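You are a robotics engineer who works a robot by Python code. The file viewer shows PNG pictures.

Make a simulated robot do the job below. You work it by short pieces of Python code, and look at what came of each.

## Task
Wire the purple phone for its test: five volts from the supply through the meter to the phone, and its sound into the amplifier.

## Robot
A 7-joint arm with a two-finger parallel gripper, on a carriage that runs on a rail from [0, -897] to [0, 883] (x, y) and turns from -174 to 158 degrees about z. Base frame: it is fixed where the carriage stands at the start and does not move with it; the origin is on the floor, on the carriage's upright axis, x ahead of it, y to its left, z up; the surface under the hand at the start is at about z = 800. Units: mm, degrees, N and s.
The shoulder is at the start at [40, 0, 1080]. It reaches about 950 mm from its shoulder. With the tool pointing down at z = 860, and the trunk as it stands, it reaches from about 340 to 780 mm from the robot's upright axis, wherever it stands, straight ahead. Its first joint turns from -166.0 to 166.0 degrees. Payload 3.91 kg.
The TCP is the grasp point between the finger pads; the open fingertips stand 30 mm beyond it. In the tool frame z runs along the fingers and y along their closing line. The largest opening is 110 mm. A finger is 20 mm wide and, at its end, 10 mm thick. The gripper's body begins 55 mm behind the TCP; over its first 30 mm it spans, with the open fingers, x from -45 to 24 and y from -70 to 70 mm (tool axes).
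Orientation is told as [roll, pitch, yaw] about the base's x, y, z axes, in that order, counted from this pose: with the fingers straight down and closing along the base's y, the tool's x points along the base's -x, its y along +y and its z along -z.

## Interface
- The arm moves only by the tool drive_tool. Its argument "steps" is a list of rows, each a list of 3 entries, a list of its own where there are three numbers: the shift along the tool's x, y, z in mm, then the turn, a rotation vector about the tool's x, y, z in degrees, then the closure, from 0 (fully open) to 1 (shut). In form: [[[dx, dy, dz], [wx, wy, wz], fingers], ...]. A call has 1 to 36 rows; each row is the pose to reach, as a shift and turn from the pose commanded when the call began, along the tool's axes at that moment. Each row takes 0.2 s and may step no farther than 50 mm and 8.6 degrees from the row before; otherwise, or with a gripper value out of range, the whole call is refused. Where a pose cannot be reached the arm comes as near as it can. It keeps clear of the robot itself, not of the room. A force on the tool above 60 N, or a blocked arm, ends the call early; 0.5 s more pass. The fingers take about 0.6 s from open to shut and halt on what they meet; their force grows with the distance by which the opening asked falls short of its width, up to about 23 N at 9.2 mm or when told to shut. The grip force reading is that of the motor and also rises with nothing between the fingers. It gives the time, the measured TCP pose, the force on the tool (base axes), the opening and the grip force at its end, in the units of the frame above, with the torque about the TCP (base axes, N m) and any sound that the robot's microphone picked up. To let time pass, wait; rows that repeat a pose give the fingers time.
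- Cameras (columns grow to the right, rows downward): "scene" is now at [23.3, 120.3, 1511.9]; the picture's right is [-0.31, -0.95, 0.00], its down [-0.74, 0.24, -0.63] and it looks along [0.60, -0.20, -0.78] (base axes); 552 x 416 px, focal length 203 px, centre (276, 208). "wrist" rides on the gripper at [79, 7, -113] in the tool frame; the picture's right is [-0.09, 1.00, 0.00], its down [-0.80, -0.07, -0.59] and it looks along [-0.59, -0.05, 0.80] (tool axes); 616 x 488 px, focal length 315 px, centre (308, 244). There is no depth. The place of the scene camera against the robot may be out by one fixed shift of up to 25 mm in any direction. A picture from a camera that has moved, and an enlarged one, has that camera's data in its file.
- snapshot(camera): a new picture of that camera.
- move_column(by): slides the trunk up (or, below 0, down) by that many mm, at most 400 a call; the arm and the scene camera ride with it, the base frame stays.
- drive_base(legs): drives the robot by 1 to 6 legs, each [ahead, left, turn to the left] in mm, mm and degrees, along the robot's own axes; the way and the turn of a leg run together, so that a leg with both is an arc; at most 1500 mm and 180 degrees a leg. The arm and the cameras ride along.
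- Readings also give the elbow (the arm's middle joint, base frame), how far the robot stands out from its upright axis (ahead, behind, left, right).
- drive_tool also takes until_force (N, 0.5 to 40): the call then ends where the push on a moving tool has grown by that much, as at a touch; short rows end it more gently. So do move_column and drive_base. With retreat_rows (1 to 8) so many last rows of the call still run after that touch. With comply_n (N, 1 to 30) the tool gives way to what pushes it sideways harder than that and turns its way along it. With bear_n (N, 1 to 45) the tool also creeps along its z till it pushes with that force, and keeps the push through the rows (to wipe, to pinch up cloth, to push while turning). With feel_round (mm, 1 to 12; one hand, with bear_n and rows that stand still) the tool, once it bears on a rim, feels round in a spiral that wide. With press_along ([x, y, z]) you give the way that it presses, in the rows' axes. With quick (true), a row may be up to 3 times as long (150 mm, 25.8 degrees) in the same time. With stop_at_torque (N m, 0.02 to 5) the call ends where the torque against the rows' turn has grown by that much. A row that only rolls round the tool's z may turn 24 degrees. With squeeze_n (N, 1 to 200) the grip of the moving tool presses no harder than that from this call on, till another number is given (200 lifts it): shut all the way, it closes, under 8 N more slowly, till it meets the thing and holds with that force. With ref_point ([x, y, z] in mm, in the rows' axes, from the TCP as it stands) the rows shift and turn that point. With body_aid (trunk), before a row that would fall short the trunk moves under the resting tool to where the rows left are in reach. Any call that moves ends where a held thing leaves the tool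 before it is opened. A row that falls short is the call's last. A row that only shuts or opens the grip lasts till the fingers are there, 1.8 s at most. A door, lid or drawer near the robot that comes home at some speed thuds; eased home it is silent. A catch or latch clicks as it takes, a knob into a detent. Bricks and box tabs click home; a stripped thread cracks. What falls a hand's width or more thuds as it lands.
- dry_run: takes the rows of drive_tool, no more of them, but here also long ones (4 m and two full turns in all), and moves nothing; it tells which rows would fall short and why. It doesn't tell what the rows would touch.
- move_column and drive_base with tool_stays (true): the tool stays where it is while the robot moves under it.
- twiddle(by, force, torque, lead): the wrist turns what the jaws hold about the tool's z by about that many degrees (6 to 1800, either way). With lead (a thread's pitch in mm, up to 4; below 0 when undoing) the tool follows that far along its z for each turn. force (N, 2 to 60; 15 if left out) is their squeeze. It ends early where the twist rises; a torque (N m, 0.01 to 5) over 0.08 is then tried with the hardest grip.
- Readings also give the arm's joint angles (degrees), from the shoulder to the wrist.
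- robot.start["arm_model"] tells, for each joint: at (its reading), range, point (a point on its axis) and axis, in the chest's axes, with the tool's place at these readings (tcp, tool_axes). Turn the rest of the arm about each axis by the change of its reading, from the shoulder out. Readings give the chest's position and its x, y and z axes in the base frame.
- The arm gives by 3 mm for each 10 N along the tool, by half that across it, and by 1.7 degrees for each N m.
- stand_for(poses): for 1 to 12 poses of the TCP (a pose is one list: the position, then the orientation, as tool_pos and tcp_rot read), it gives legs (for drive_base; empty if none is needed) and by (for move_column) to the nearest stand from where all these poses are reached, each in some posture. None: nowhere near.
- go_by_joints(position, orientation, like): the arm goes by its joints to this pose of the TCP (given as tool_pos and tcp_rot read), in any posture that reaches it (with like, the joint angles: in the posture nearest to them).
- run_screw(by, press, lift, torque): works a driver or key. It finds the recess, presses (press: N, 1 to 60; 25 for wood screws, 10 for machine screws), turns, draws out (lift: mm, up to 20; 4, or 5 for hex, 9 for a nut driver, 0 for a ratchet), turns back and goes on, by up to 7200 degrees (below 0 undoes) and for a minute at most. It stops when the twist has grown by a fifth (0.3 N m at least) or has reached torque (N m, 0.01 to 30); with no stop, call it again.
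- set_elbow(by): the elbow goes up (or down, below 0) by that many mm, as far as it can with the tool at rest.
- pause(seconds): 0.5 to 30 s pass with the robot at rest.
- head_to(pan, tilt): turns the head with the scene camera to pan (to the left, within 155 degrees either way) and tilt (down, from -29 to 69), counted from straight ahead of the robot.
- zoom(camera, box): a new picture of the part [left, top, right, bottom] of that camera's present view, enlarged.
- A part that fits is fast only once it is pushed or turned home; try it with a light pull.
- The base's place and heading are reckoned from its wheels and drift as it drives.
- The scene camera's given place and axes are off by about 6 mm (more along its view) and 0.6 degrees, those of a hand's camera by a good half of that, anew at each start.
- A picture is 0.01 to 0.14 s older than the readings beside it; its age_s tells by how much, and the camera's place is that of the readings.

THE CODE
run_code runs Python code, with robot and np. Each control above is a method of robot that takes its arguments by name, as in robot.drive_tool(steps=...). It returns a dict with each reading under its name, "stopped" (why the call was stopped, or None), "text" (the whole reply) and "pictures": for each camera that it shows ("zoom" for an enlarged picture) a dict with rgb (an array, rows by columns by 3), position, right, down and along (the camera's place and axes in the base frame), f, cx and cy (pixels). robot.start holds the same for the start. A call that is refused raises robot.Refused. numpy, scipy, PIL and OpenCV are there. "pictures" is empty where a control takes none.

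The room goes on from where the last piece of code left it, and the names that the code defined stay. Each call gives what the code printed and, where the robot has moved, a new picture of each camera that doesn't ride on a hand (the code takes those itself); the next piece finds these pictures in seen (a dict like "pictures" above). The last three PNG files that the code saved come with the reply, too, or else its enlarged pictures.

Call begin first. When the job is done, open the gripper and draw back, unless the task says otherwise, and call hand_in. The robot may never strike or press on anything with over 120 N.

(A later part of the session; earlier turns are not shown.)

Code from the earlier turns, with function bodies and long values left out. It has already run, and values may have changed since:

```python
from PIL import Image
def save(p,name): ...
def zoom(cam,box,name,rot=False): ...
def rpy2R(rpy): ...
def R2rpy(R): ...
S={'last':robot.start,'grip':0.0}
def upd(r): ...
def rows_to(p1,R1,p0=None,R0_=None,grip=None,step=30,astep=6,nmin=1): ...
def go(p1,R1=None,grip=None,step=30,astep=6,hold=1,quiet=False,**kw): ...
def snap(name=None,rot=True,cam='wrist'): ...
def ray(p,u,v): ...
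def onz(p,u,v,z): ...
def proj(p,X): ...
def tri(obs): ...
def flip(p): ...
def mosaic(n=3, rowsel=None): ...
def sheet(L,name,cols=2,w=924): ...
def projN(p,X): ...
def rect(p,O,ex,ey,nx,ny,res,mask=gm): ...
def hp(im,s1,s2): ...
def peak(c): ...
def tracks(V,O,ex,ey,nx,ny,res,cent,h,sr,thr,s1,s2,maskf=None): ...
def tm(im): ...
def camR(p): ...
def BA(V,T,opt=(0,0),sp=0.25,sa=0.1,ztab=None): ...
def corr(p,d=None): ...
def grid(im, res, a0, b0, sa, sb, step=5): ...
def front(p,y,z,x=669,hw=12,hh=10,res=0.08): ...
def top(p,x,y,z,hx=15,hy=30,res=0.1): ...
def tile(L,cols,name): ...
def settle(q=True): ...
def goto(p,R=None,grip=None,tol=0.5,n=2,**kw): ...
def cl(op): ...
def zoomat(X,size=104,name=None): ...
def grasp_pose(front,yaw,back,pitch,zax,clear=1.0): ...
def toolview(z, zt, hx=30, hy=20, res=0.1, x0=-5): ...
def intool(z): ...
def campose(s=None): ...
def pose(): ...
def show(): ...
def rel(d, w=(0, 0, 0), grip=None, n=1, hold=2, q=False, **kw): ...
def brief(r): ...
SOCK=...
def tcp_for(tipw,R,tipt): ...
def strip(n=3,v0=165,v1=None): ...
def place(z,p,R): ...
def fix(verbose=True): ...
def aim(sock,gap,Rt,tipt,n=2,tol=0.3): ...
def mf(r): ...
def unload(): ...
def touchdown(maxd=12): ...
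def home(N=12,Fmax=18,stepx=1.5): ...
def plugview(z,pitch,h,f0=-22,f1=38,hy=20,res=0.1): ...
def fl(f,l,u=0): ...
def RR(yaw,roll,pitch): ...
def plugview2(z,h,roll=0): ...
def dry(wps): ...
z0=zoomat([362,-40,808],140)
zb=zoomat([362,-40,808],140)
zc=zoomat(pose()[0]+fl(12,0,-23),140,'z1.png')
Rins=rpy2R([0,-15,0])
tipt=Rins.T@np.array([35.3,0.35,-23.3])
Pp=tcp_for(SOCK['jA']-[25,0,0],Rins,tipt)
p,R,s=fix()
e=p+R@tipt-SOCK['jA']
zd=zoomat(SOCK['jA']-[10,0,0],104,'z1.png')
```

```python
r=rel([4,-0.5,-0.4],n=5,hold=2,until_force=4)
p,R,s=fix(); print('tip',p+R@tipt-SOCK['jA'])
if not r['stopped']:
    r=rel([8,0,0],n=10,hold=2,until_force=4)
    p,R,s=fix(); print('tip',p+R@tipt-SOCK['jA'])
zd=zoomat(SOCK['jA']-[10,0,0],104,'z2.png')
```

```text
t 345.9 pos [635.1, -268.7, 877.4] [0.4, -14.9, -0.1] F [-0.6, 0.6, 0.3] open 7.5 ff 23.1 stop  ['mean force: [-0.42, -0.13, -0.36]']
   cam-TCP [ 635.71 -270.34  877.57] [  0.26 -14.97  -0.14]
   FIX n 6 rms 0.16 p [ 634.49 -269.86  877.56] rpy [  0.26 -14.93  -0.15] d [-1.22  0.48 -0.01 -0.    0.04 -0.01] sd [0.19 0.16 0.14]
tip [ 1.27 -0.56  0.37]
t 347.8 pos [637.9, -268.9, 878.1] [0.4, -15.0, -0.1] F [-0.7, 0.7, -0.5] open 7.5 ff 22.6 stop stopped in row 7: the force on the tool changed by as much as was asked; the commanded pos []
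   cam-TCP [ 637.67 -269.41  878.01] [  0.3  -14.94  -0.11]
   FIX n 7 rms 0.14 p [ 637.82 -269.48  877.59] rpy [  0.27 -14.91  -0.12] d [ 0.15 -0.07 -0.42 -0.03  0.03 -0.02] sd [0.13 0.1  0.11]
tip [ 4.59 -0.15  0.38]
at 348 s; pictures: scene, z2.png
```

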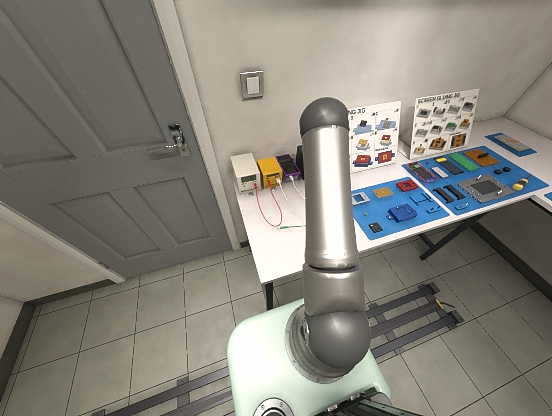

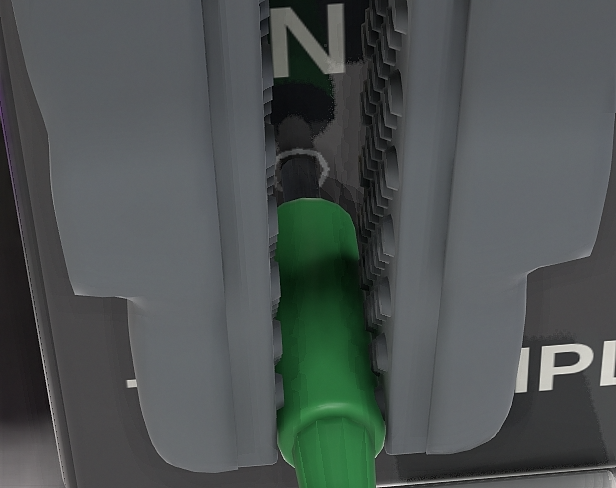

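```python
print(home(N=14,Fmax=16))
p,R,s=fix(); print('tip',p+R@tipt-SOCK['jA'])
zd=zoomat(SOCK['jA']-[12,0,0],104,'z1.png')
tile([plugview(z,-15,23.2,f0=-18,f1=42) for z in (zc,zd)],2,'m2.png')
```

```text
t 348.9 pos [637.9, -269.0, 878.1] [0.4, -14.9, -0.1] F [-3.1, 0.9, 1.8] open 7.5 ff 23.0 stop  ['mean force: [-3.27, 1.52, 1.97]']
t 350.0 pos [640.1, -267.6, 876.4] [0.2, -15.2, -0.1] F [-2.7, 0.6, 0.2] open 7.5 ff 23.1 stop  ['mean force: [-1.87, 0.06, -0.68]']
t 351.1 pos [641.1, -268.1, 877.1] [0.2, -15.2, -0.1] F [-4.3, 0.2, 0.0] open 7.5 ff 23.2 stop  ['mean force: [-3.88, -0.27, -0.04]']
t 352.2 pos [640.9, -268.3, 876.7] [0.2, -15.2, -0.1] F [-5.3, 0.2, 1.0] open 7.5 ff 22.4 stop  ['mean force: [-6.14, 0.28, 1.03]']
t 353.3 pos [641.6, -268.3, 877.1] [0.2, -15.0, 0.0] F [-7.0, 0.9, 0.0] open 7.5 ff 23.5 stop  ['mean force: [-7.56, 0.75, 0.22]']
t 354.4 pos [642.1, -268.6, 876.6] [0.2, -14.8, 0.0] F [-10.4, 1.7, 0.7] open 7.5 ff 23.4 stop  ['mean force: [-10.02, 1.87, 0.72]']
t 355.5 pos [643.1, -269.3, 876.5] [0.4, -14.7, -0.1] F [-11.3, 2.3, 2.0] open 7.5 ff 23.1 stop  ['mean force: [-11.39, 2.19, 0.99]']
t 356.6 pos [646.2, -268.6, 877.1] [0.3, -14.9, -0.1] F [-9.3, 0.6, 1.0] open 7.5 ff 22.9 stop  ['mean force: [-9.09, 0.64, 0.34]', 'heard: snap']
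t 357.7 pos [647.0, -268.1, 877.6] [0.3, -14.8, -0.1] F [-10.8, 0.1, 1.4] open 7.5 ff 22.7 stop  ['mean force: [-10.9, 0.39, 0.87]']
t 358.8 pos [647.1, -268.1, 877.7] [0.4, -14.6, 0.0] F [-12.5, 0.0, -0.3] open 7.5 ff 23.0 stop  ['mean force: [-12.71, 0.44, -0.54]']
t 359.9 pos [647.1, -268.2, 877.7] [0.5, -14.6, 0.0] F [-16.3, 0.9, 2.1] open 7.5 ff 22.8 stop  ['mean force: [-15.76, 1.54, 1.72]']
t 361.0 pos [647.2, -268.1, 877.7] [0.2, -14.4, -0.2] F [-19.7, 1.3, 1.1] open 7.5 ff 23.0 stop  ['mean force: [-20.14, 1.72, 0.42]']
True
   FIX n 8 rms 0.12 p [ 647.61 -269.42  877.87] rpy [  0.16 -14.36  -0.11] d [ 0.32 -0.86 -0.13  0.01  0.02 -0.01] sd [0.12 0.09 0.1 ]
tip [14.14 -0.15  0.32]
at 361 s; pictures: scene, z1.png, m2.png
```

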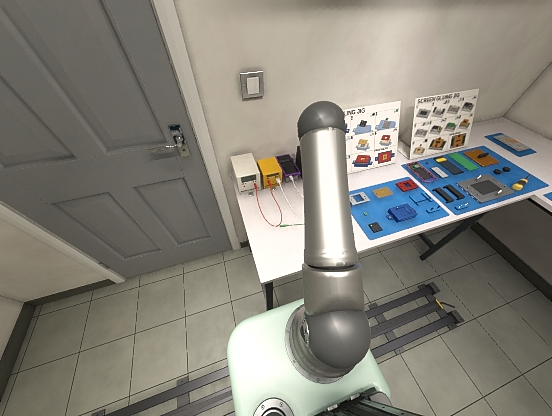

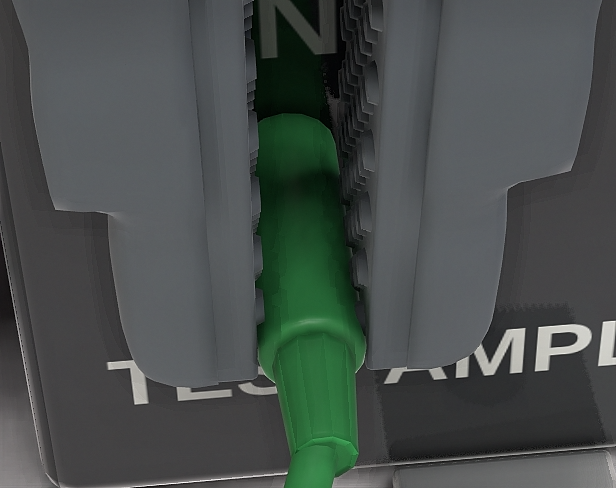

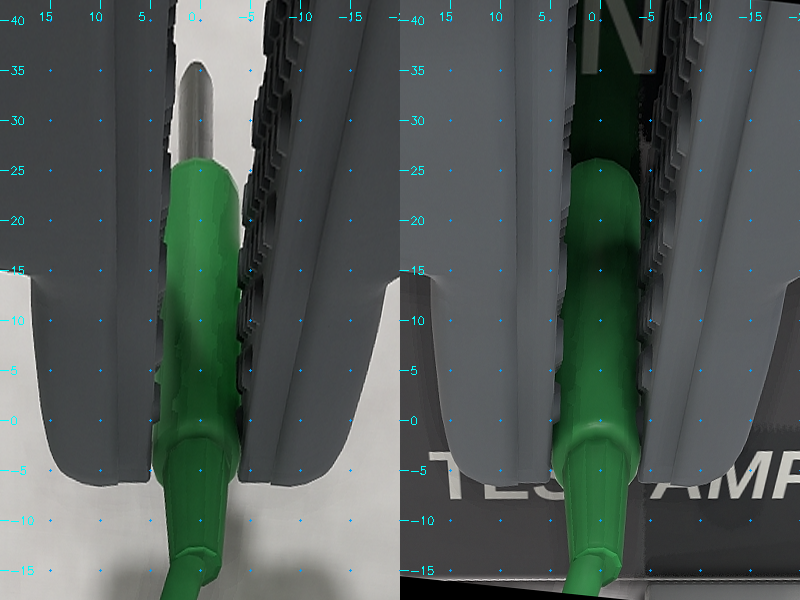

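```python
unload()
rel([0,0,0],grip=cl(20),hold=3,q=True)
rel([-12,0,45],n=5,q=True)
go([470,-150,1010],[0,5,0],grip=cl(110)); settle()
vb=corr(mosaic(2)); save(flip(vb),'w2.png')
Image.fromarray(grid(rect(vb,[680,80,808.3],[0,-1,0],[-1,0,0],1000,760,0.5,None),0.5,80,680,-1,-1,20)).save('m2.png')
```

```text
t 362.1 pos [646.8, -268.0, 877.4] [0.1, -15.1, -0.2] F [-8.1, -0.5, -1.8] open 7.5 ff 23.3 stop  ['mean force: [-7.86, -0.84, -1.7]']
t 363.2 pos [646.7, -267.9, 877.3] [0.0, -15.4, -0.2] F [-2.7, -0.9, -1.9] open 7.5 ff 23.3 stop  ['mean force: [-2.51, -0.8, -2.26]']
t 364.3 pos [646.5, -267.9, 877.1] [-0.1, -15.8, -0.2] F [-1.1, -3.1, -0.7] open 7.5 ff 23.1 stop  ['mean force: [-0.67, -2.42, -1.19]']
t 365.4 pos [646.5, -268.0, 877.1] [0.0, -15.8, -0.1] F [0.0, -1.1, 0.6] open 7.5 ff 23.0 stop  ['mean force: [0.0, -0.93, -0.35]']
t 370.4 pos [472.1, -151.1, 1008.1] [-0.1, 5.0, -0.2] F [-0.1, -0.3, -0.3] open 109.8 ff 0.1 stop  []
at 371 s; pictures: scene, w2.png, m2.png
```

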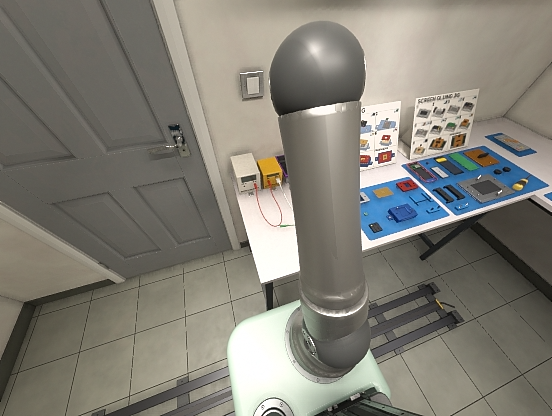

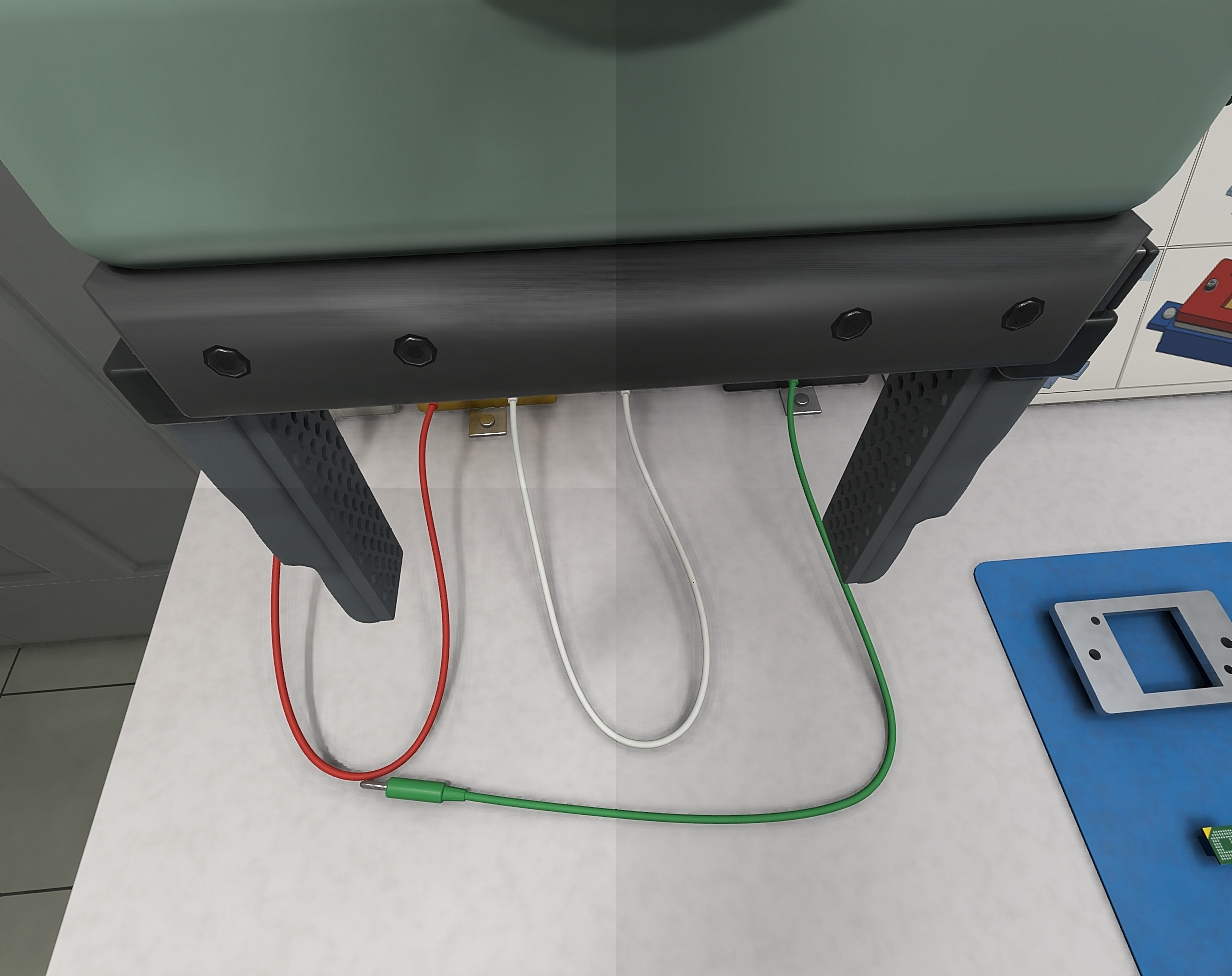

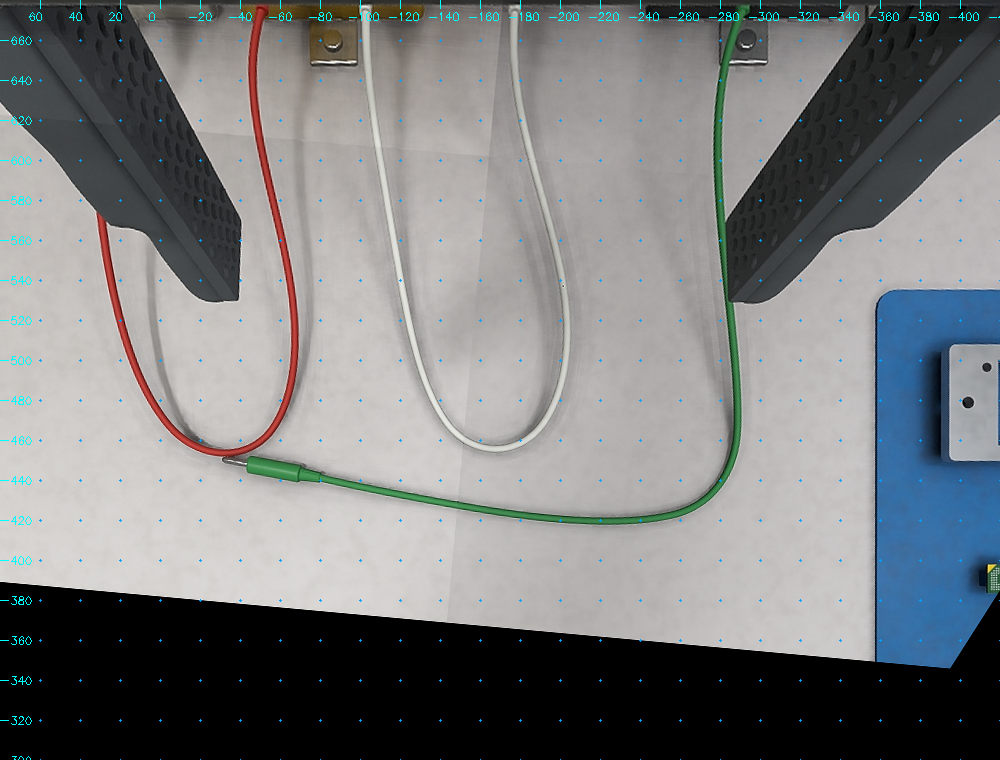

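```python
go([443,-74,860],[0,0,80],grip=cl(16)); settle(); show()
za=zoomat([446,-60,808],150,'z1.png')
tile([top(za,450,-60,808.3,22,32)],1,'m.png')
```

```text
t 374.0 pos [439.0, -69.4, 862.4] [0.0, -0.1, 80.1] F [-0.1, 0.6, 0.2] open 15.7 ff 0.0 stop  []
   cam-TCP [439.38 -70.48 862.07] [ 0.17  0.   79.89]
at 375 s; pictures: scene, z1.png, m.png
```

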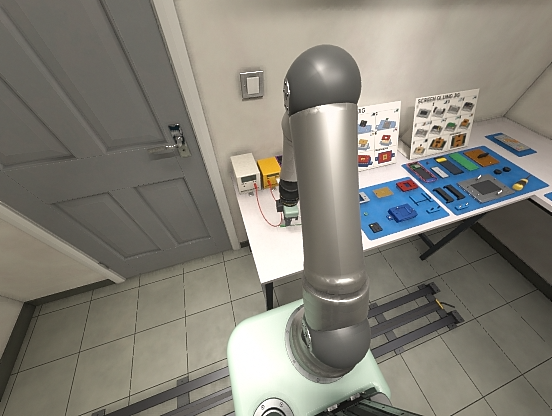

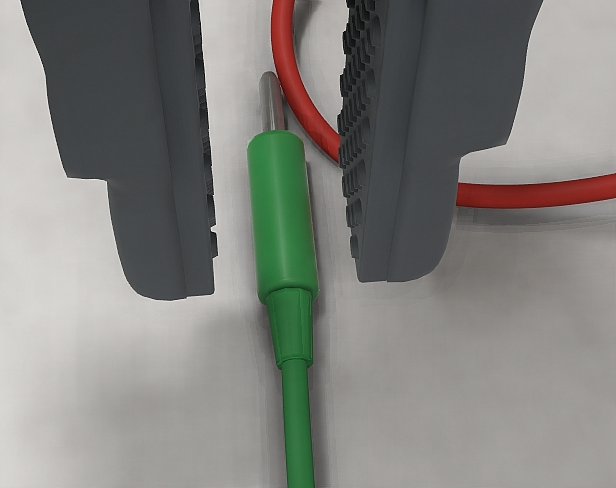

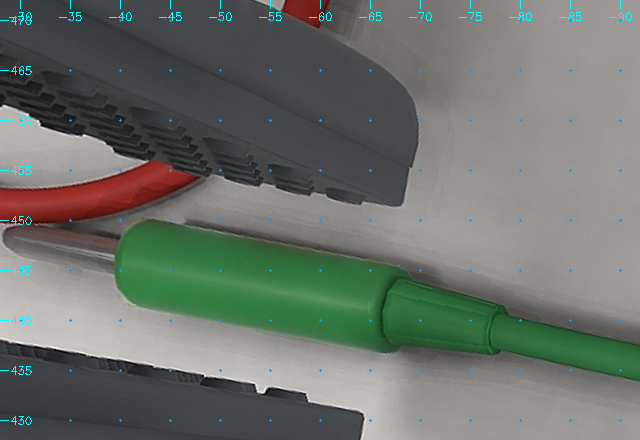

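```python
go([440.8,-68.5,838],[0,0,79],step=8); show()
r=touchdown(11)
za=zoomat([446,-60,808],150,'z1.png')
rel([0,0,0.8],q=True)
r=rel([0,0,0],grip=1.0,hold=4,squeeze_n=12)
rel([-14,-30,2],n=10,hold=2)
zb=zoomat([432,-90,808],150,'z2.png')
```

```text
t 375.9 pos [440.5, -70.8, 837.2] [0.1, -0.1, 79.4] F [-0.1, 0.4, 0.1] open 15.7 ff 0.0 stop  []
   cam-TCP [442.19 -69.82 837.42] [ 0.11 -0.03 79.4 ]
t 378.9 pos [441.8, -70.1, 830.3] [0.1, -0.1, 79.4] F [0.8, -0.5, 1.0] open 15.7 ff 0.1 stop stopped in row 12: the force on the tool changed by as much as was asked; the commanded po []
   cam-TCP [441.32 -70.17 829.58] [ 0.09  0.01 79.47]
t 381.1 pos [440.9, -69.7, 831.2] [-0.2, -0.1, 79.5] F [0.8, 0.0, 0.1] open 8.0 ff 17.8 stop  ['mean force: [0.09, -0.26, 0.03]']
   cam-TCP [441.79 -69.5  829.87] [-0.16 -0.04 79.42]
t 383.8 pos [428.5, -99.8, 830.3] [-0.2, -0.2, 79.5] F [0.2, -0.1, -0.3] open 8.0 ff 17.2 stop  ['mean force: [-0.02, 0.17, -0.07]']
   cam-TCP [ 429.23 -100.32  831.62] [-0.26  0.01 79.44]
at 384 s; pictures: scene, z1.png, z2.png
```

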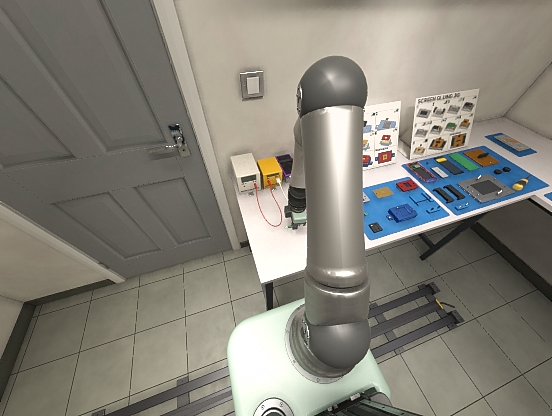

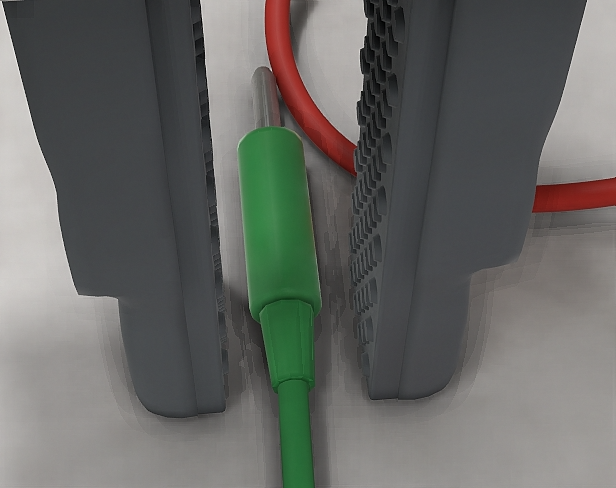

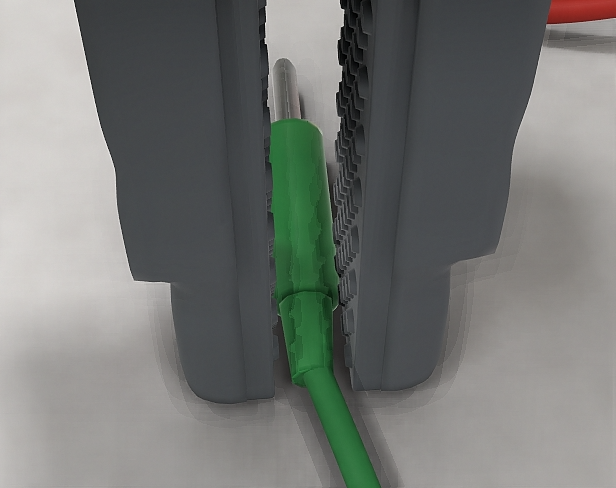

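```python
rel([0,0,-1.5],n=2,hold=2)
rel([0,0,0],grip=cl(22),hold=5,squeeze_n=200)
z0=zoomat([432,-90,808],150)
p,R=pose()
Rg=rpy2R([0,-12,79.4]); Q=p+fl(2.5,0,6)
go(Q,Rg,astep=3); settle(); show()
za=zoomat([432,-90,808],150,'z1.png')
tile([plugview(z0,0,22,f0=-18,f1=42),plugview(za,-12,pose()[0][2]-808.3,f0=-18,f1=42)],2,'m2.png')
```

```text
t 384.7 pos [427.0, -99.8, 830.6] [-0.3, -0.2, 79.5] F [0.4, -0.2, 1.4] open 8.0 ff 17.0 stop  ['mean force: [0.67, -0.21, 1.5]']
   cam-TCP [ 427.98 -100.38  830.05] [-0.21 -0.02 79.34]
t 386.3 pos [427.4, -100.4, 829.9] [-0.2, -0.2, 79.5] F [-1.5, -0.3, 0.2] open 22.0 ff 0.2 stop  ['mean force: [-0.35, 0.14, 1.03]']
   cam-TCP [426.54 -99.61 830.04] [-0.15  0.06 79.33]
t 387.7 pos [427.2, -96.8, 836.0] [-0.1, -12.3, 79.3] F [-0.2, -0.7, -0.2] open 21.9 ff 0.0 stop  []
   cam-TCP [427.53 -96.96 836.88] [ -0.15 -12.18  79.46]
at 388 s; pictures: scene, z1.png, m2.png
```

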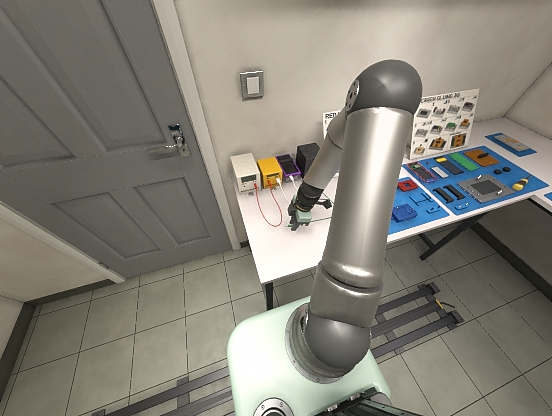

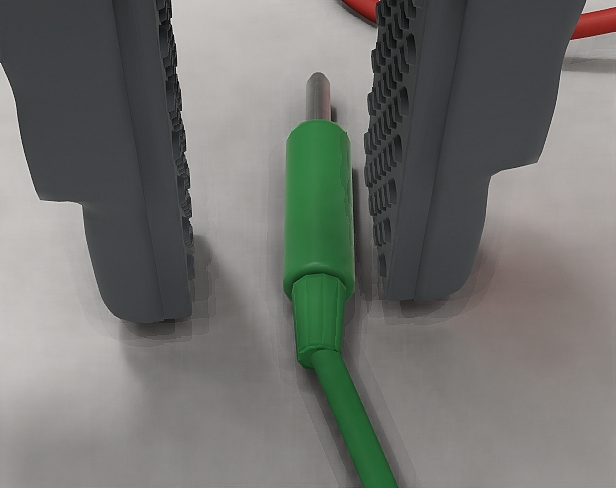

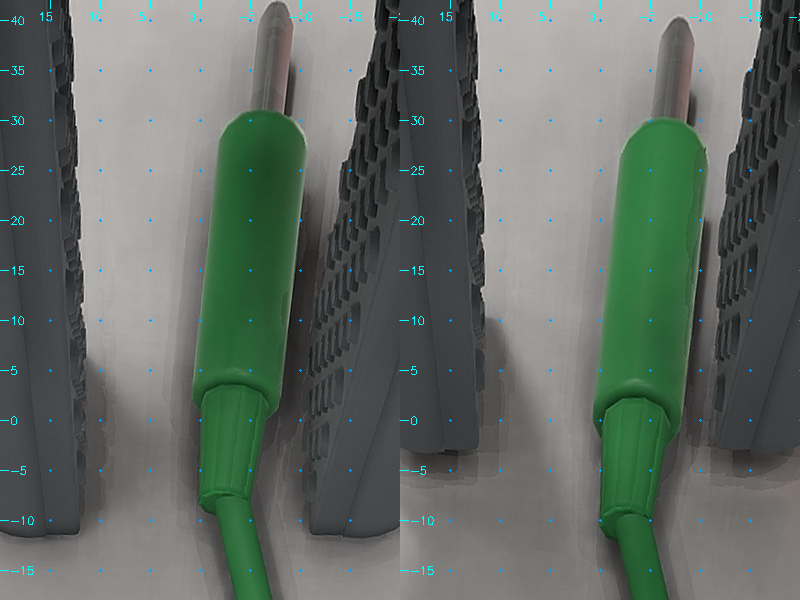

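```python
rel(fl(4.6,-4.3,0),w=[0,0,-6.2],n=3,hold=2)
r=touchdown(9)
za=zoomat(pose()[0]+fl(12,0,-23),140); L=[plugview(za,-12,22.7,f0=-18,f1=42)]
rel([0,0,0.7],q=True)
rel([0,0,0],grip=cl(12),hold=1,q=True)
z0=zoomat(pose()[0]+fl(12,0,-23),140)
r=rel([0,0,0],grip=1.0,hold=3)
zb=zoomat(pose()[0]+fl(12,0,-23),140)
rel([0,0,25],n=4)
zc=zoomat(pose()[0]+fl(12,0,-23),140,'z1.png')
tile(L+[plugview(z,-12,23.2,f0=-18,f1=42) for z in (z0,zb,zc)],4,'m2.png')
```

```text
t 389.3 pos [433.3, -94.1, 836.6] [-0.1, -12.2, 72.8] F [-0.4, -0.7, -0.3] open 21.9 ff 0.1 stop  ['mean force: [0.27, 0.46, -0.3]']
   cam-TCP [431.32 -94.09 836.31] [ -0.03 -12.31  72.82]
t 391.6 pos [432.8, -94.0, 832.6] [0.0, -12.2, 72.9] F [0.3, 1.1, 0.1] open 21.9 ff 0.0 stop stopped in row 9: the force on the tool changed by as much as was asked; the commanded pos []
   cam-TCP [432.8  -93.87 831.55] [ -0.11 -12.16  72.81]
t 394.3 pos [432.9, -93.1, 832.0] [-0.1, -12.3, 72.8] F [-0.4, 0.7, 0.0] open 7.8 ff 23.1 stop  ['mean force: [0.35, -0.15, 0.07]']
   cam-TCP [431.98 -93.32 831.53] [ -0.06 -12.21  72.72]
t 395.7 pos [432.0, -94.0, 857.9] [-0.1, -12.3, 72.8] F [0.7, -0.4, 0.2] open 7.8 ff 23.2 stop  ['mean force: [-0.29, 0.41, 0.64]']
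   cam-TCP [432.23 -93.93 858.16] [ -0.07 -12.17  72.81]
at 396 s; pictures: scene, z1.png, m2.png
```

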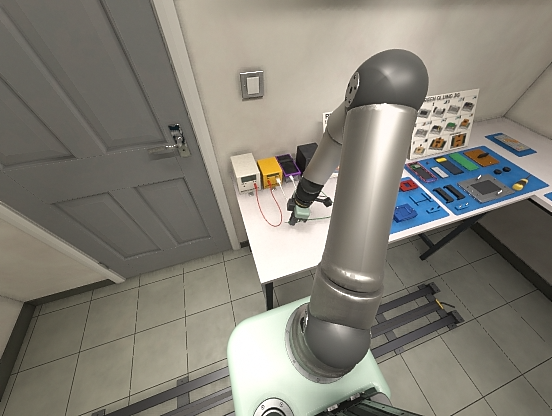

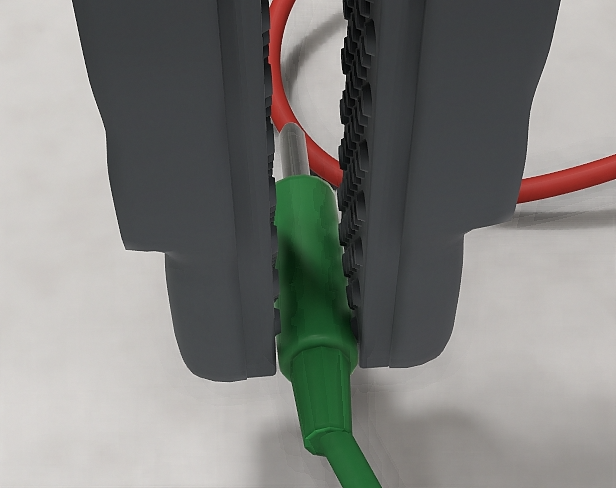

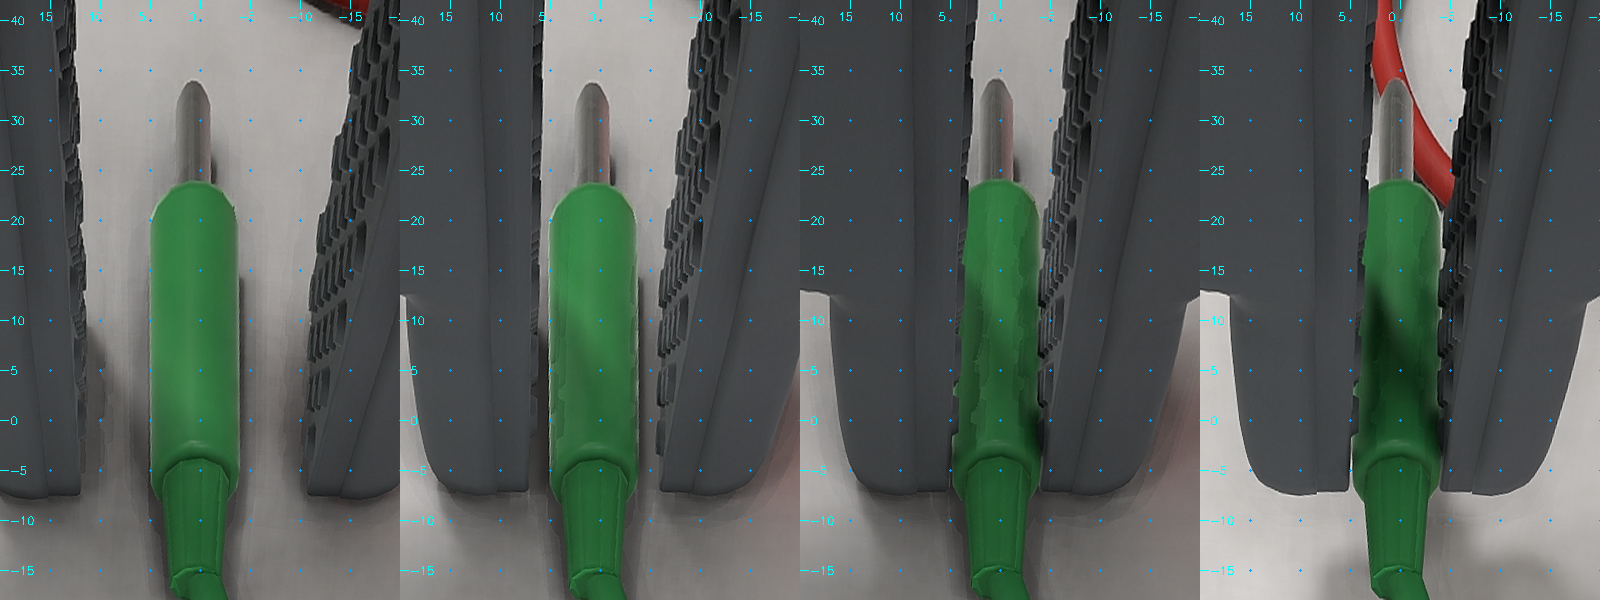

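```python
Rins=rpy2R([0,-12,0]); tipt=Rins.T@np.array([33.8,0.35,-23.5])
go([460,-140,915],[0,-12,45],step=10,astep=4)
go([540,-215,915],[0,-12,0],step=10,astep=4)
Pp=tcp_for(SOCK['jP']-[25,0,0],Rins,tipt); print(Pp)
go(Pp+[-15,-3,10],Rins,step=10)
go(Pp,Rins,step=8); settle(False)
save(flip(snap()),'w.png')
p,R,s=aim(SOCK['jP'],5,Rins,tipt,n=1)
e=p+R@tipt-SOCK['jP']
rel([-2-e[0],-e[1],-e[2]],n=2,hold=3,q=True)
p,R,s=fix(); e=p+R@tipt-SOCK['jP']; print('tip',e)
zd=zoomat(SOCK['jP']-[10,0,0],104,'z1.png')
tile([plugview(z,-12,23.2,f0=-12,f1=48) for z in (zc,zd)],2,'m2.png')
```

```text
t 397.6 pos [461.0, -139.9, 914.7] [0.0, -12.4, 45.1] F [0.6, 0.7, -0.5] open 7.8 ff 22.8 stop  []
t 400.3 pos [538.6, -216.1, 915.7] [0.0, -11.9, 0.2] F [-0.1, 0.3, 0.8] open 7.8 ff 22.9 stop  []
[ 609.9  -207.25  877.35]
t 402.1 pos [595.3, -210.5, 884.7] [0.0, -12.0, -0.2] F [-0.3, -0.5, 0.5] open 7.8 ff 23.1 stop  []
t 403.3 pos [608.3, -205.2, 874.5] [-0.1, -12.3, -0.1] F [-0.4, -0.1, -0.1] open 7.8 ff 23.4 stop  []
t 403.8 pos [608.2, -205.3, 874.5] [-0.1, -12.3, -0.1] F [0.1, 0.2, 1.0] open 7.8 ff 22.7 stop  ['mean force: [-0.12, -0.47, -0.32]']
   FIX n 9 rms 0.11 p [ 608.24 -206.12  875.27] rpy [ -0.12 -12.24  -0.16] d [-0.25 -0.45 -0.67  0.02  0.02 -0.04] sd [0.09 0.18 0.12]
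   tip err [21.56 -0.98  1.93] rot [0.11 0.24 0.19]
   FIX n 12 rms 0.18 p [ 630.19 -206.77  878.22] rpy [  0.02 -11.78   0.33] d [-0.25  0.02 -0.33  0.07  0.05 -0.06] sd [0.07 0.12 0.07]
   tip err [-0.19 -0.69 -0.74] rot [-0.02 -0.22 -0.34]
   FIX n 12 rms 0.19 p [ 634.38 -207.96  877.58] rpy [  0.02 -11.78   0.32] d [-0.74 -0.86  0.04  0.01  0.04 -0.  ] sd [0.07 0.11 0.07]
tip [-0.61 -0.51  0.11]
at 406 s; pictures: scene, w.png, z1.png, m2.png
```

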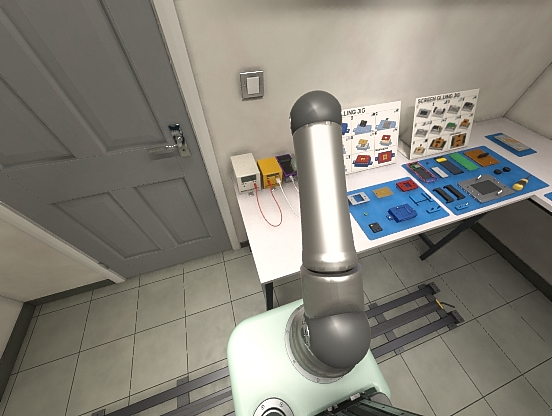

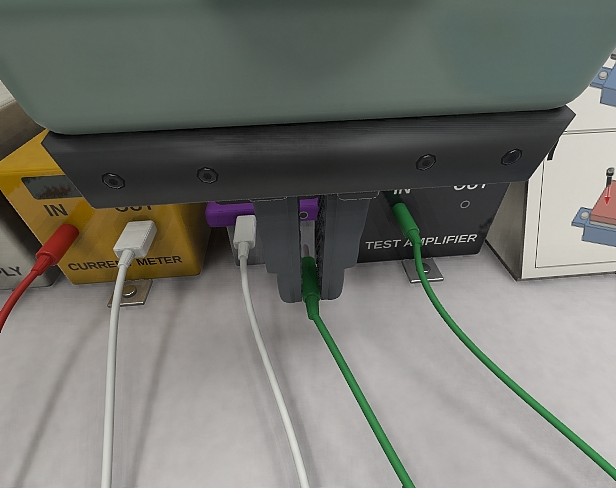

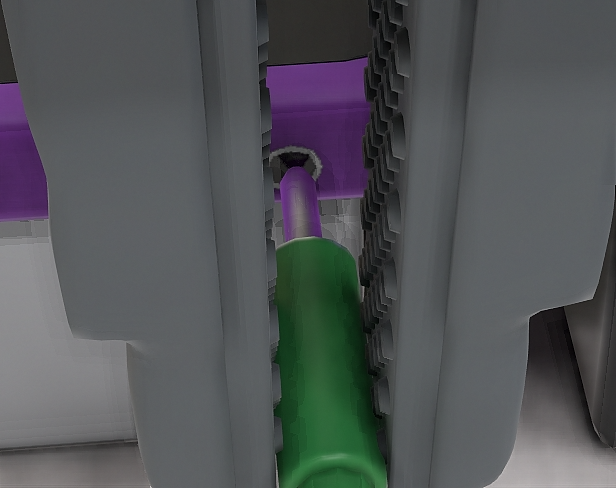

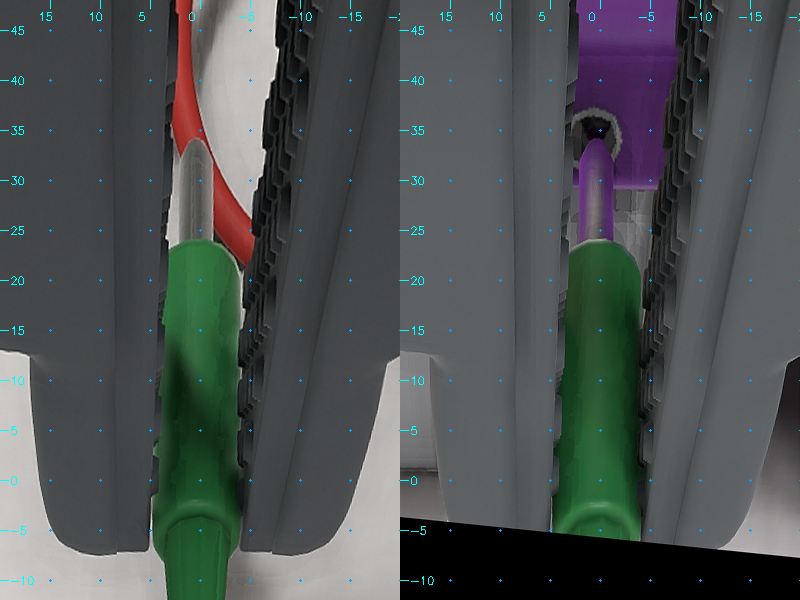

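```python
r=rel([3,0.5,0],n=4,hold=2,until_force=4)
if not r['stopped']: r=rel([8,0,0],n=10,hold=2,until_force=4)
p,R,s=fix(); e=p+R@tipt-SOCK['jP']; print('tip',e)
zd=zoomat(SOCK['jP']-[10,0,0],104,'z1.png')
if e[0]>2.5:
    print(home(N=14,Fmax=15))
    p,R,s=fix(); print('tip',p+R@tipt-SOCK['jP'])
    zd=zoomat(SOCK['jP']-[12,0,0],104,'z2.png')
    tile([plugview(z,-12,23.2,f0=-18,f1=42) for z in (zc,zd)],2,'m2.png')
```

```text
t 407.7 pos [636.8, -206.0, 877.6] [0.0, -11.8, 0.4] F [-0.4, 0.0, -0.9] open 7.8 ff 23.0 stop  ['mean force: [0.26, 0.13, 0.12]']
   cam-TCP [ 636.55 -206.27  877.55] [  0.11 -11.72   0.3 ]
t 409.8 pos [639.0, -206.3, 877.3] [0.0, -11.8, 0.4] F [0.3, 0.1, -0.5] open 7.8 ff 22.8 stop stopped in row 8: the force on the tool changed by as much as was asked; the commanded pos []
   cam-TCP [ 640.46 -207.1   877.47] [  0.07 -11.79   0.37]
   FIX n 12 rms 0.17 p [ 640.07 -207.66  877.43] rpy [  0.05 -11.77   0.34] d [-0.39 -0.56 -0.03 -0.02  0.01 -0.04] sd [0.07 0.11 0.06]
tip [ 5.07 -0.19 -0.05]
t 410.8 pos [639.1, -206.4, 877.4] [0.1, -11.7, 0.5] F [-3.1, 0.5, 0.1] open 7.8 ff 23.6 stop  ['mean force: [-2.68, 0.8, 0.47]']
t 411.9 pos [642.2, -208.6, 877.5] [0.0, -11.5, 0.3] F [-2.4, 0.0, 0.8] open 7.8 ff 22.7 stop  ['mean force: [-2.86, 0.06, -0.09]']
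t 413.0 pos [641.9, -207.0, 877.1] [0.1, -11.9, 0.4] F [-3.7, 0.7, 0.3] open 7.8 ff 23.4 stop  ['mean force: [-4.02, 1.05, 0.5]']
t 414.1 pos [644.1, -206.6, 877.7] [0.0, -11.8, 0.3] F [-5.8, 0.7, 0.6] open 7.8 ff 22.8 stop  ['mean force: [-6.31, 0.59, 1.08]']
t 415.2 pos [645.1, -206.1, 877.9] [0.0, -11.7, 0.2] F [-7.8, 0.2, 1.2] open 7.8 ff 23.2 stop  ['mean force: [-8.63, 0.23, 1.46]']
t 416.3 pos [646.5, -206.7, 878.3] [0.1, -11.4, 0.3] F [-10.4, 2.3, 0.8] open 7.8 ff 23.0 stop  ['mean force: [-10.99, 1.84, 1.4]']
t 417.4 pos [646.9, -206.6, 878.3] [0.0, -11.3, 0.3] F [-11.9, 0.2, 1.6] open 7.8 ff 22.5 stop  ['mean force: [-12.35, 0.83, 1.23]']
t 418.5 pos [648.1, -206.6, 876.6] [-0.1, -11.4, 0.2] F [-9.6, -0.1, -0.9] open 7.8 ff 23.4 stop  ['mean force: [-8.86, 0.04, -1.81]', 'heard: snap']
t 419.6 pos [649.2, -206.5, 877.4] [-0.2, -11.8, 0.3] F [-9.7, 0.6, 0.4] open 7.8 ff 23.1 stop  ['mean force: [-8.97, 0.05, 0.29]']
t 420.7 pos [649.6, -206.6, 877.5] [-0.1, -11.5, 0.2] F [-12.7, 1.3, 1.9] open 7.8 ff 23.0 stop  ['mean force: [-12.77, 0.54, 1.24]']
t 421.8 pos [649.7, -206.5, 877.6] [-0.1, -11.2, 0.2] F [-13.9, 0.7, -0.6] open 7.8 ff 23.2 stop  ['mean force: [-14.94, 0.16, -0.01]']
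t 422.9 pos [649.0, -206.8, 877.4] [0.0, -10.9, 0.2] F [-19.2, 0.2, 1.4] open 7.8 ff 23.0 stop  ['mean force: [-19.46, 1.36, 0.73]']
True
   FIX n 11 rms 0.18 p [ 649.81 -207.48  877.8 ] rpy [ -0.02 -10.9    0.17] d [-0.63 -1.83 -0.31 -0.02 -0.02 -0.03] sd [0.07 0.1  0.06]
tip [14.45 -0.14 -0.2 ]
at 423 s; pictures: scene, z1.png, z2.png, m2.png
```

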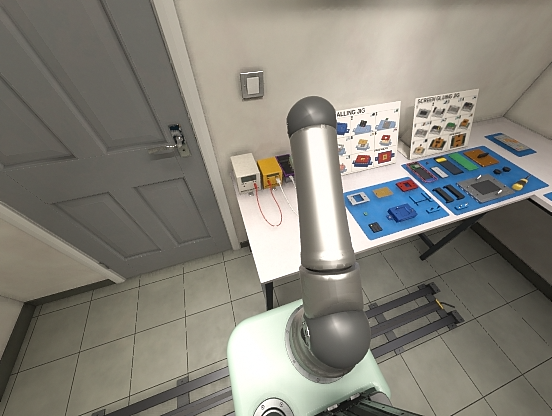

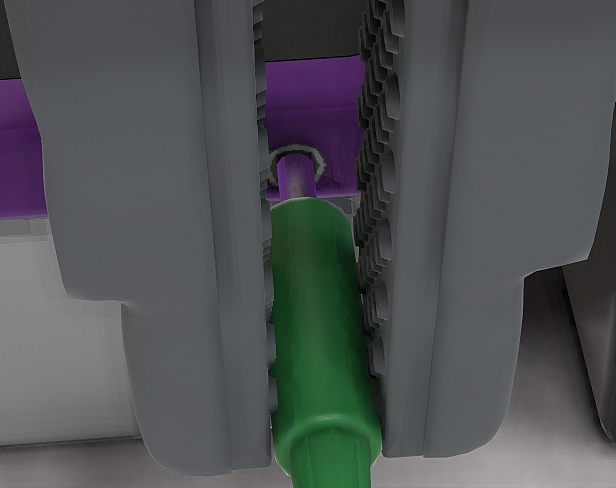

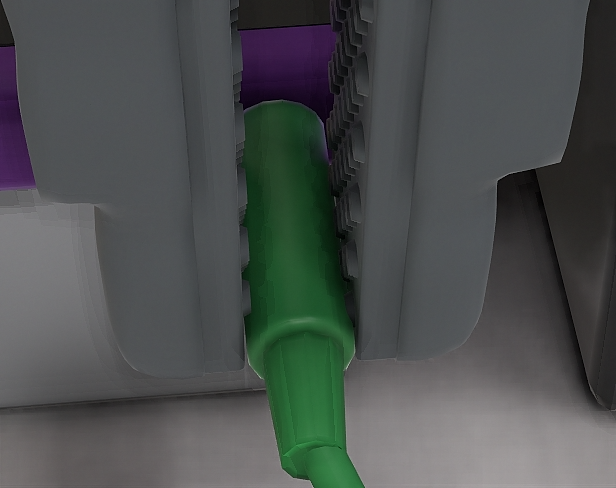

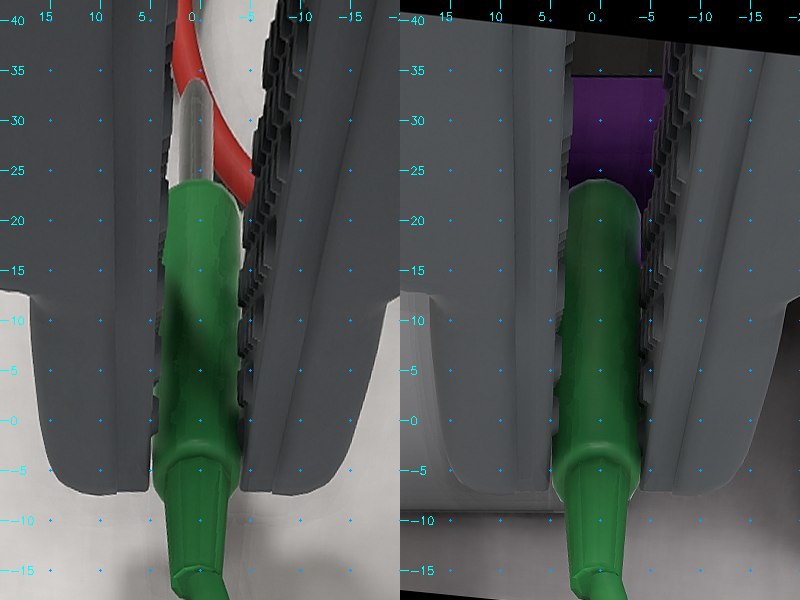

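```python
unload()
rel([0,0,0],grip=cl(17),hold=3,q=True)
rel([-10,0,50],n=6,q=True)
go([630,-207,1000],[0,-5,0],grip=cl(110))
L=[]
for y,names in [(-230,['jA','jP']),(-135,['C','A']),(-30,['mIN','v5'])]:
    go([670,y,1000],[0,0,0],quiet=True); settle()
    for nm in names:
        z=zoomat(SOCK[nm]-[12,0,0],104); L.append(flip(z)['rgb'])
tile(L[::-1],3,'m.png')
```

```text
t 424.0 pos [648.7, -206.7, 877.2] [-0.2, -11.6, 0.2] F [-8.2, -1.8, -1.5] open 7.8 ff 22.6 stop  ['mean force: [-7.5, -1.22, -1.88]']
t 425.1 pos [648.5, -206.7, 876.9] [-0.3, -12.1, 0.2] F [-3.3, -0.8, 0.1] open 7.8 ff 22.7 stop  ['mean force: [-2.99, -0.59, -0.34]']
t 426.2 pos [648.5, -206.7, 876.9] [-0.3, -12.1, 0.2] F [-3.6, -0.7, -0.3] open 7.8 ff 22.5 stop  ['mean force: [-2.94, -0.4, -0.44]']
t 427.3 pos [649.8, -207.5, 877.6] [-0.3, -12.1, 0.2] F [0.0, -0.3, -1.7] open 7.8 ff 22.7 stop  ['mean force: [0.08, -0.2, -2.78]']
t 428.4 pos [649.8, -207.5, 877.6] [-0.3, -12.2, 0.2] F [-0.7, -0.4, 0.5] open 7.8 ff 23.1 stop  ['mean force: [-0.2, -0.12, -0.52]']
t 432.5 pos [630.6, -207.2, 1001.7] [0.3, -5.0, -0.1] F [-0.3, -0.9, -0.2] open 110.0 ff 0.0 stop  []
at 438 s; pictures: scene, m.png
```

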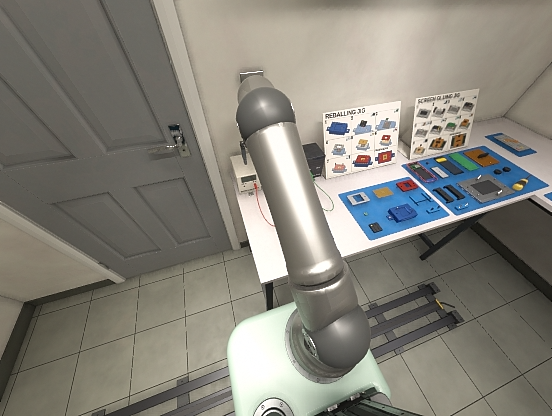

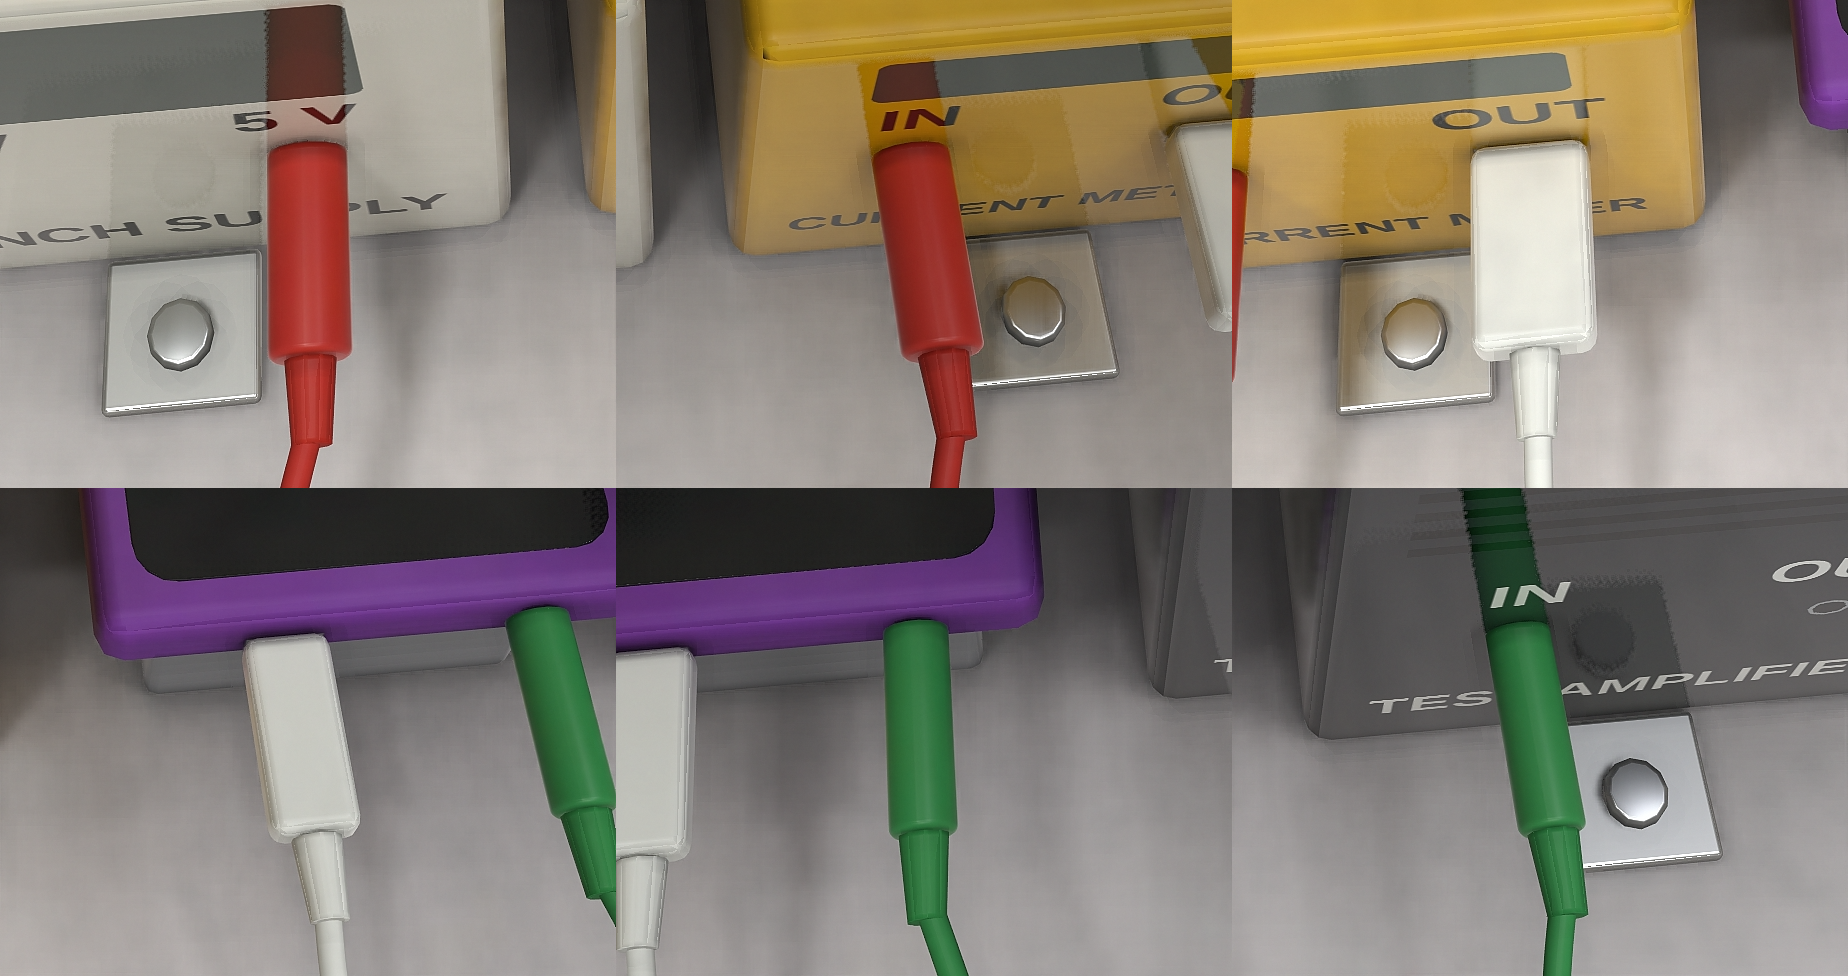

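```python
go([500,-130,1080],[0,0,0],grip=0.0); upd(robot.pause(seconds=2))
vf=corr(mosaic(2)); save(flip(vf),'w2.png')
go([495,-16,1182],[0,0,0]); settle(False)
z=robot.zoom(camera='scene',box=[215,55,395,265])['pictures']['zoom']; save(z,'z2.png')
save(flip(snap()),'w.png')
```

```text
t 439.9 pos [499.6, -126.7, 1078.7] [0.1, 0.0, 0.1] F [0.7, -0.2, 0.2] open 110.0 ff 0.1 stop  []
t 443.7 pos [495.0, -14.3, 1182.6] [0.0, 0.0, 0.2] F [0.0, -0.7, -0.2] open 110.0 ff 0.1 stop  []
t 444.2 pos [495.1, -14.6, 1182.5] [0.0, 0.0, 0.1] F [-0.2, -0.3, -0.1] open 110.0 ff 0.2 stop  ['mean force: [-0.07, 0.23, 0.51]']
at 444 s; pictures: scene, w2.png, z2.png, w.png
```

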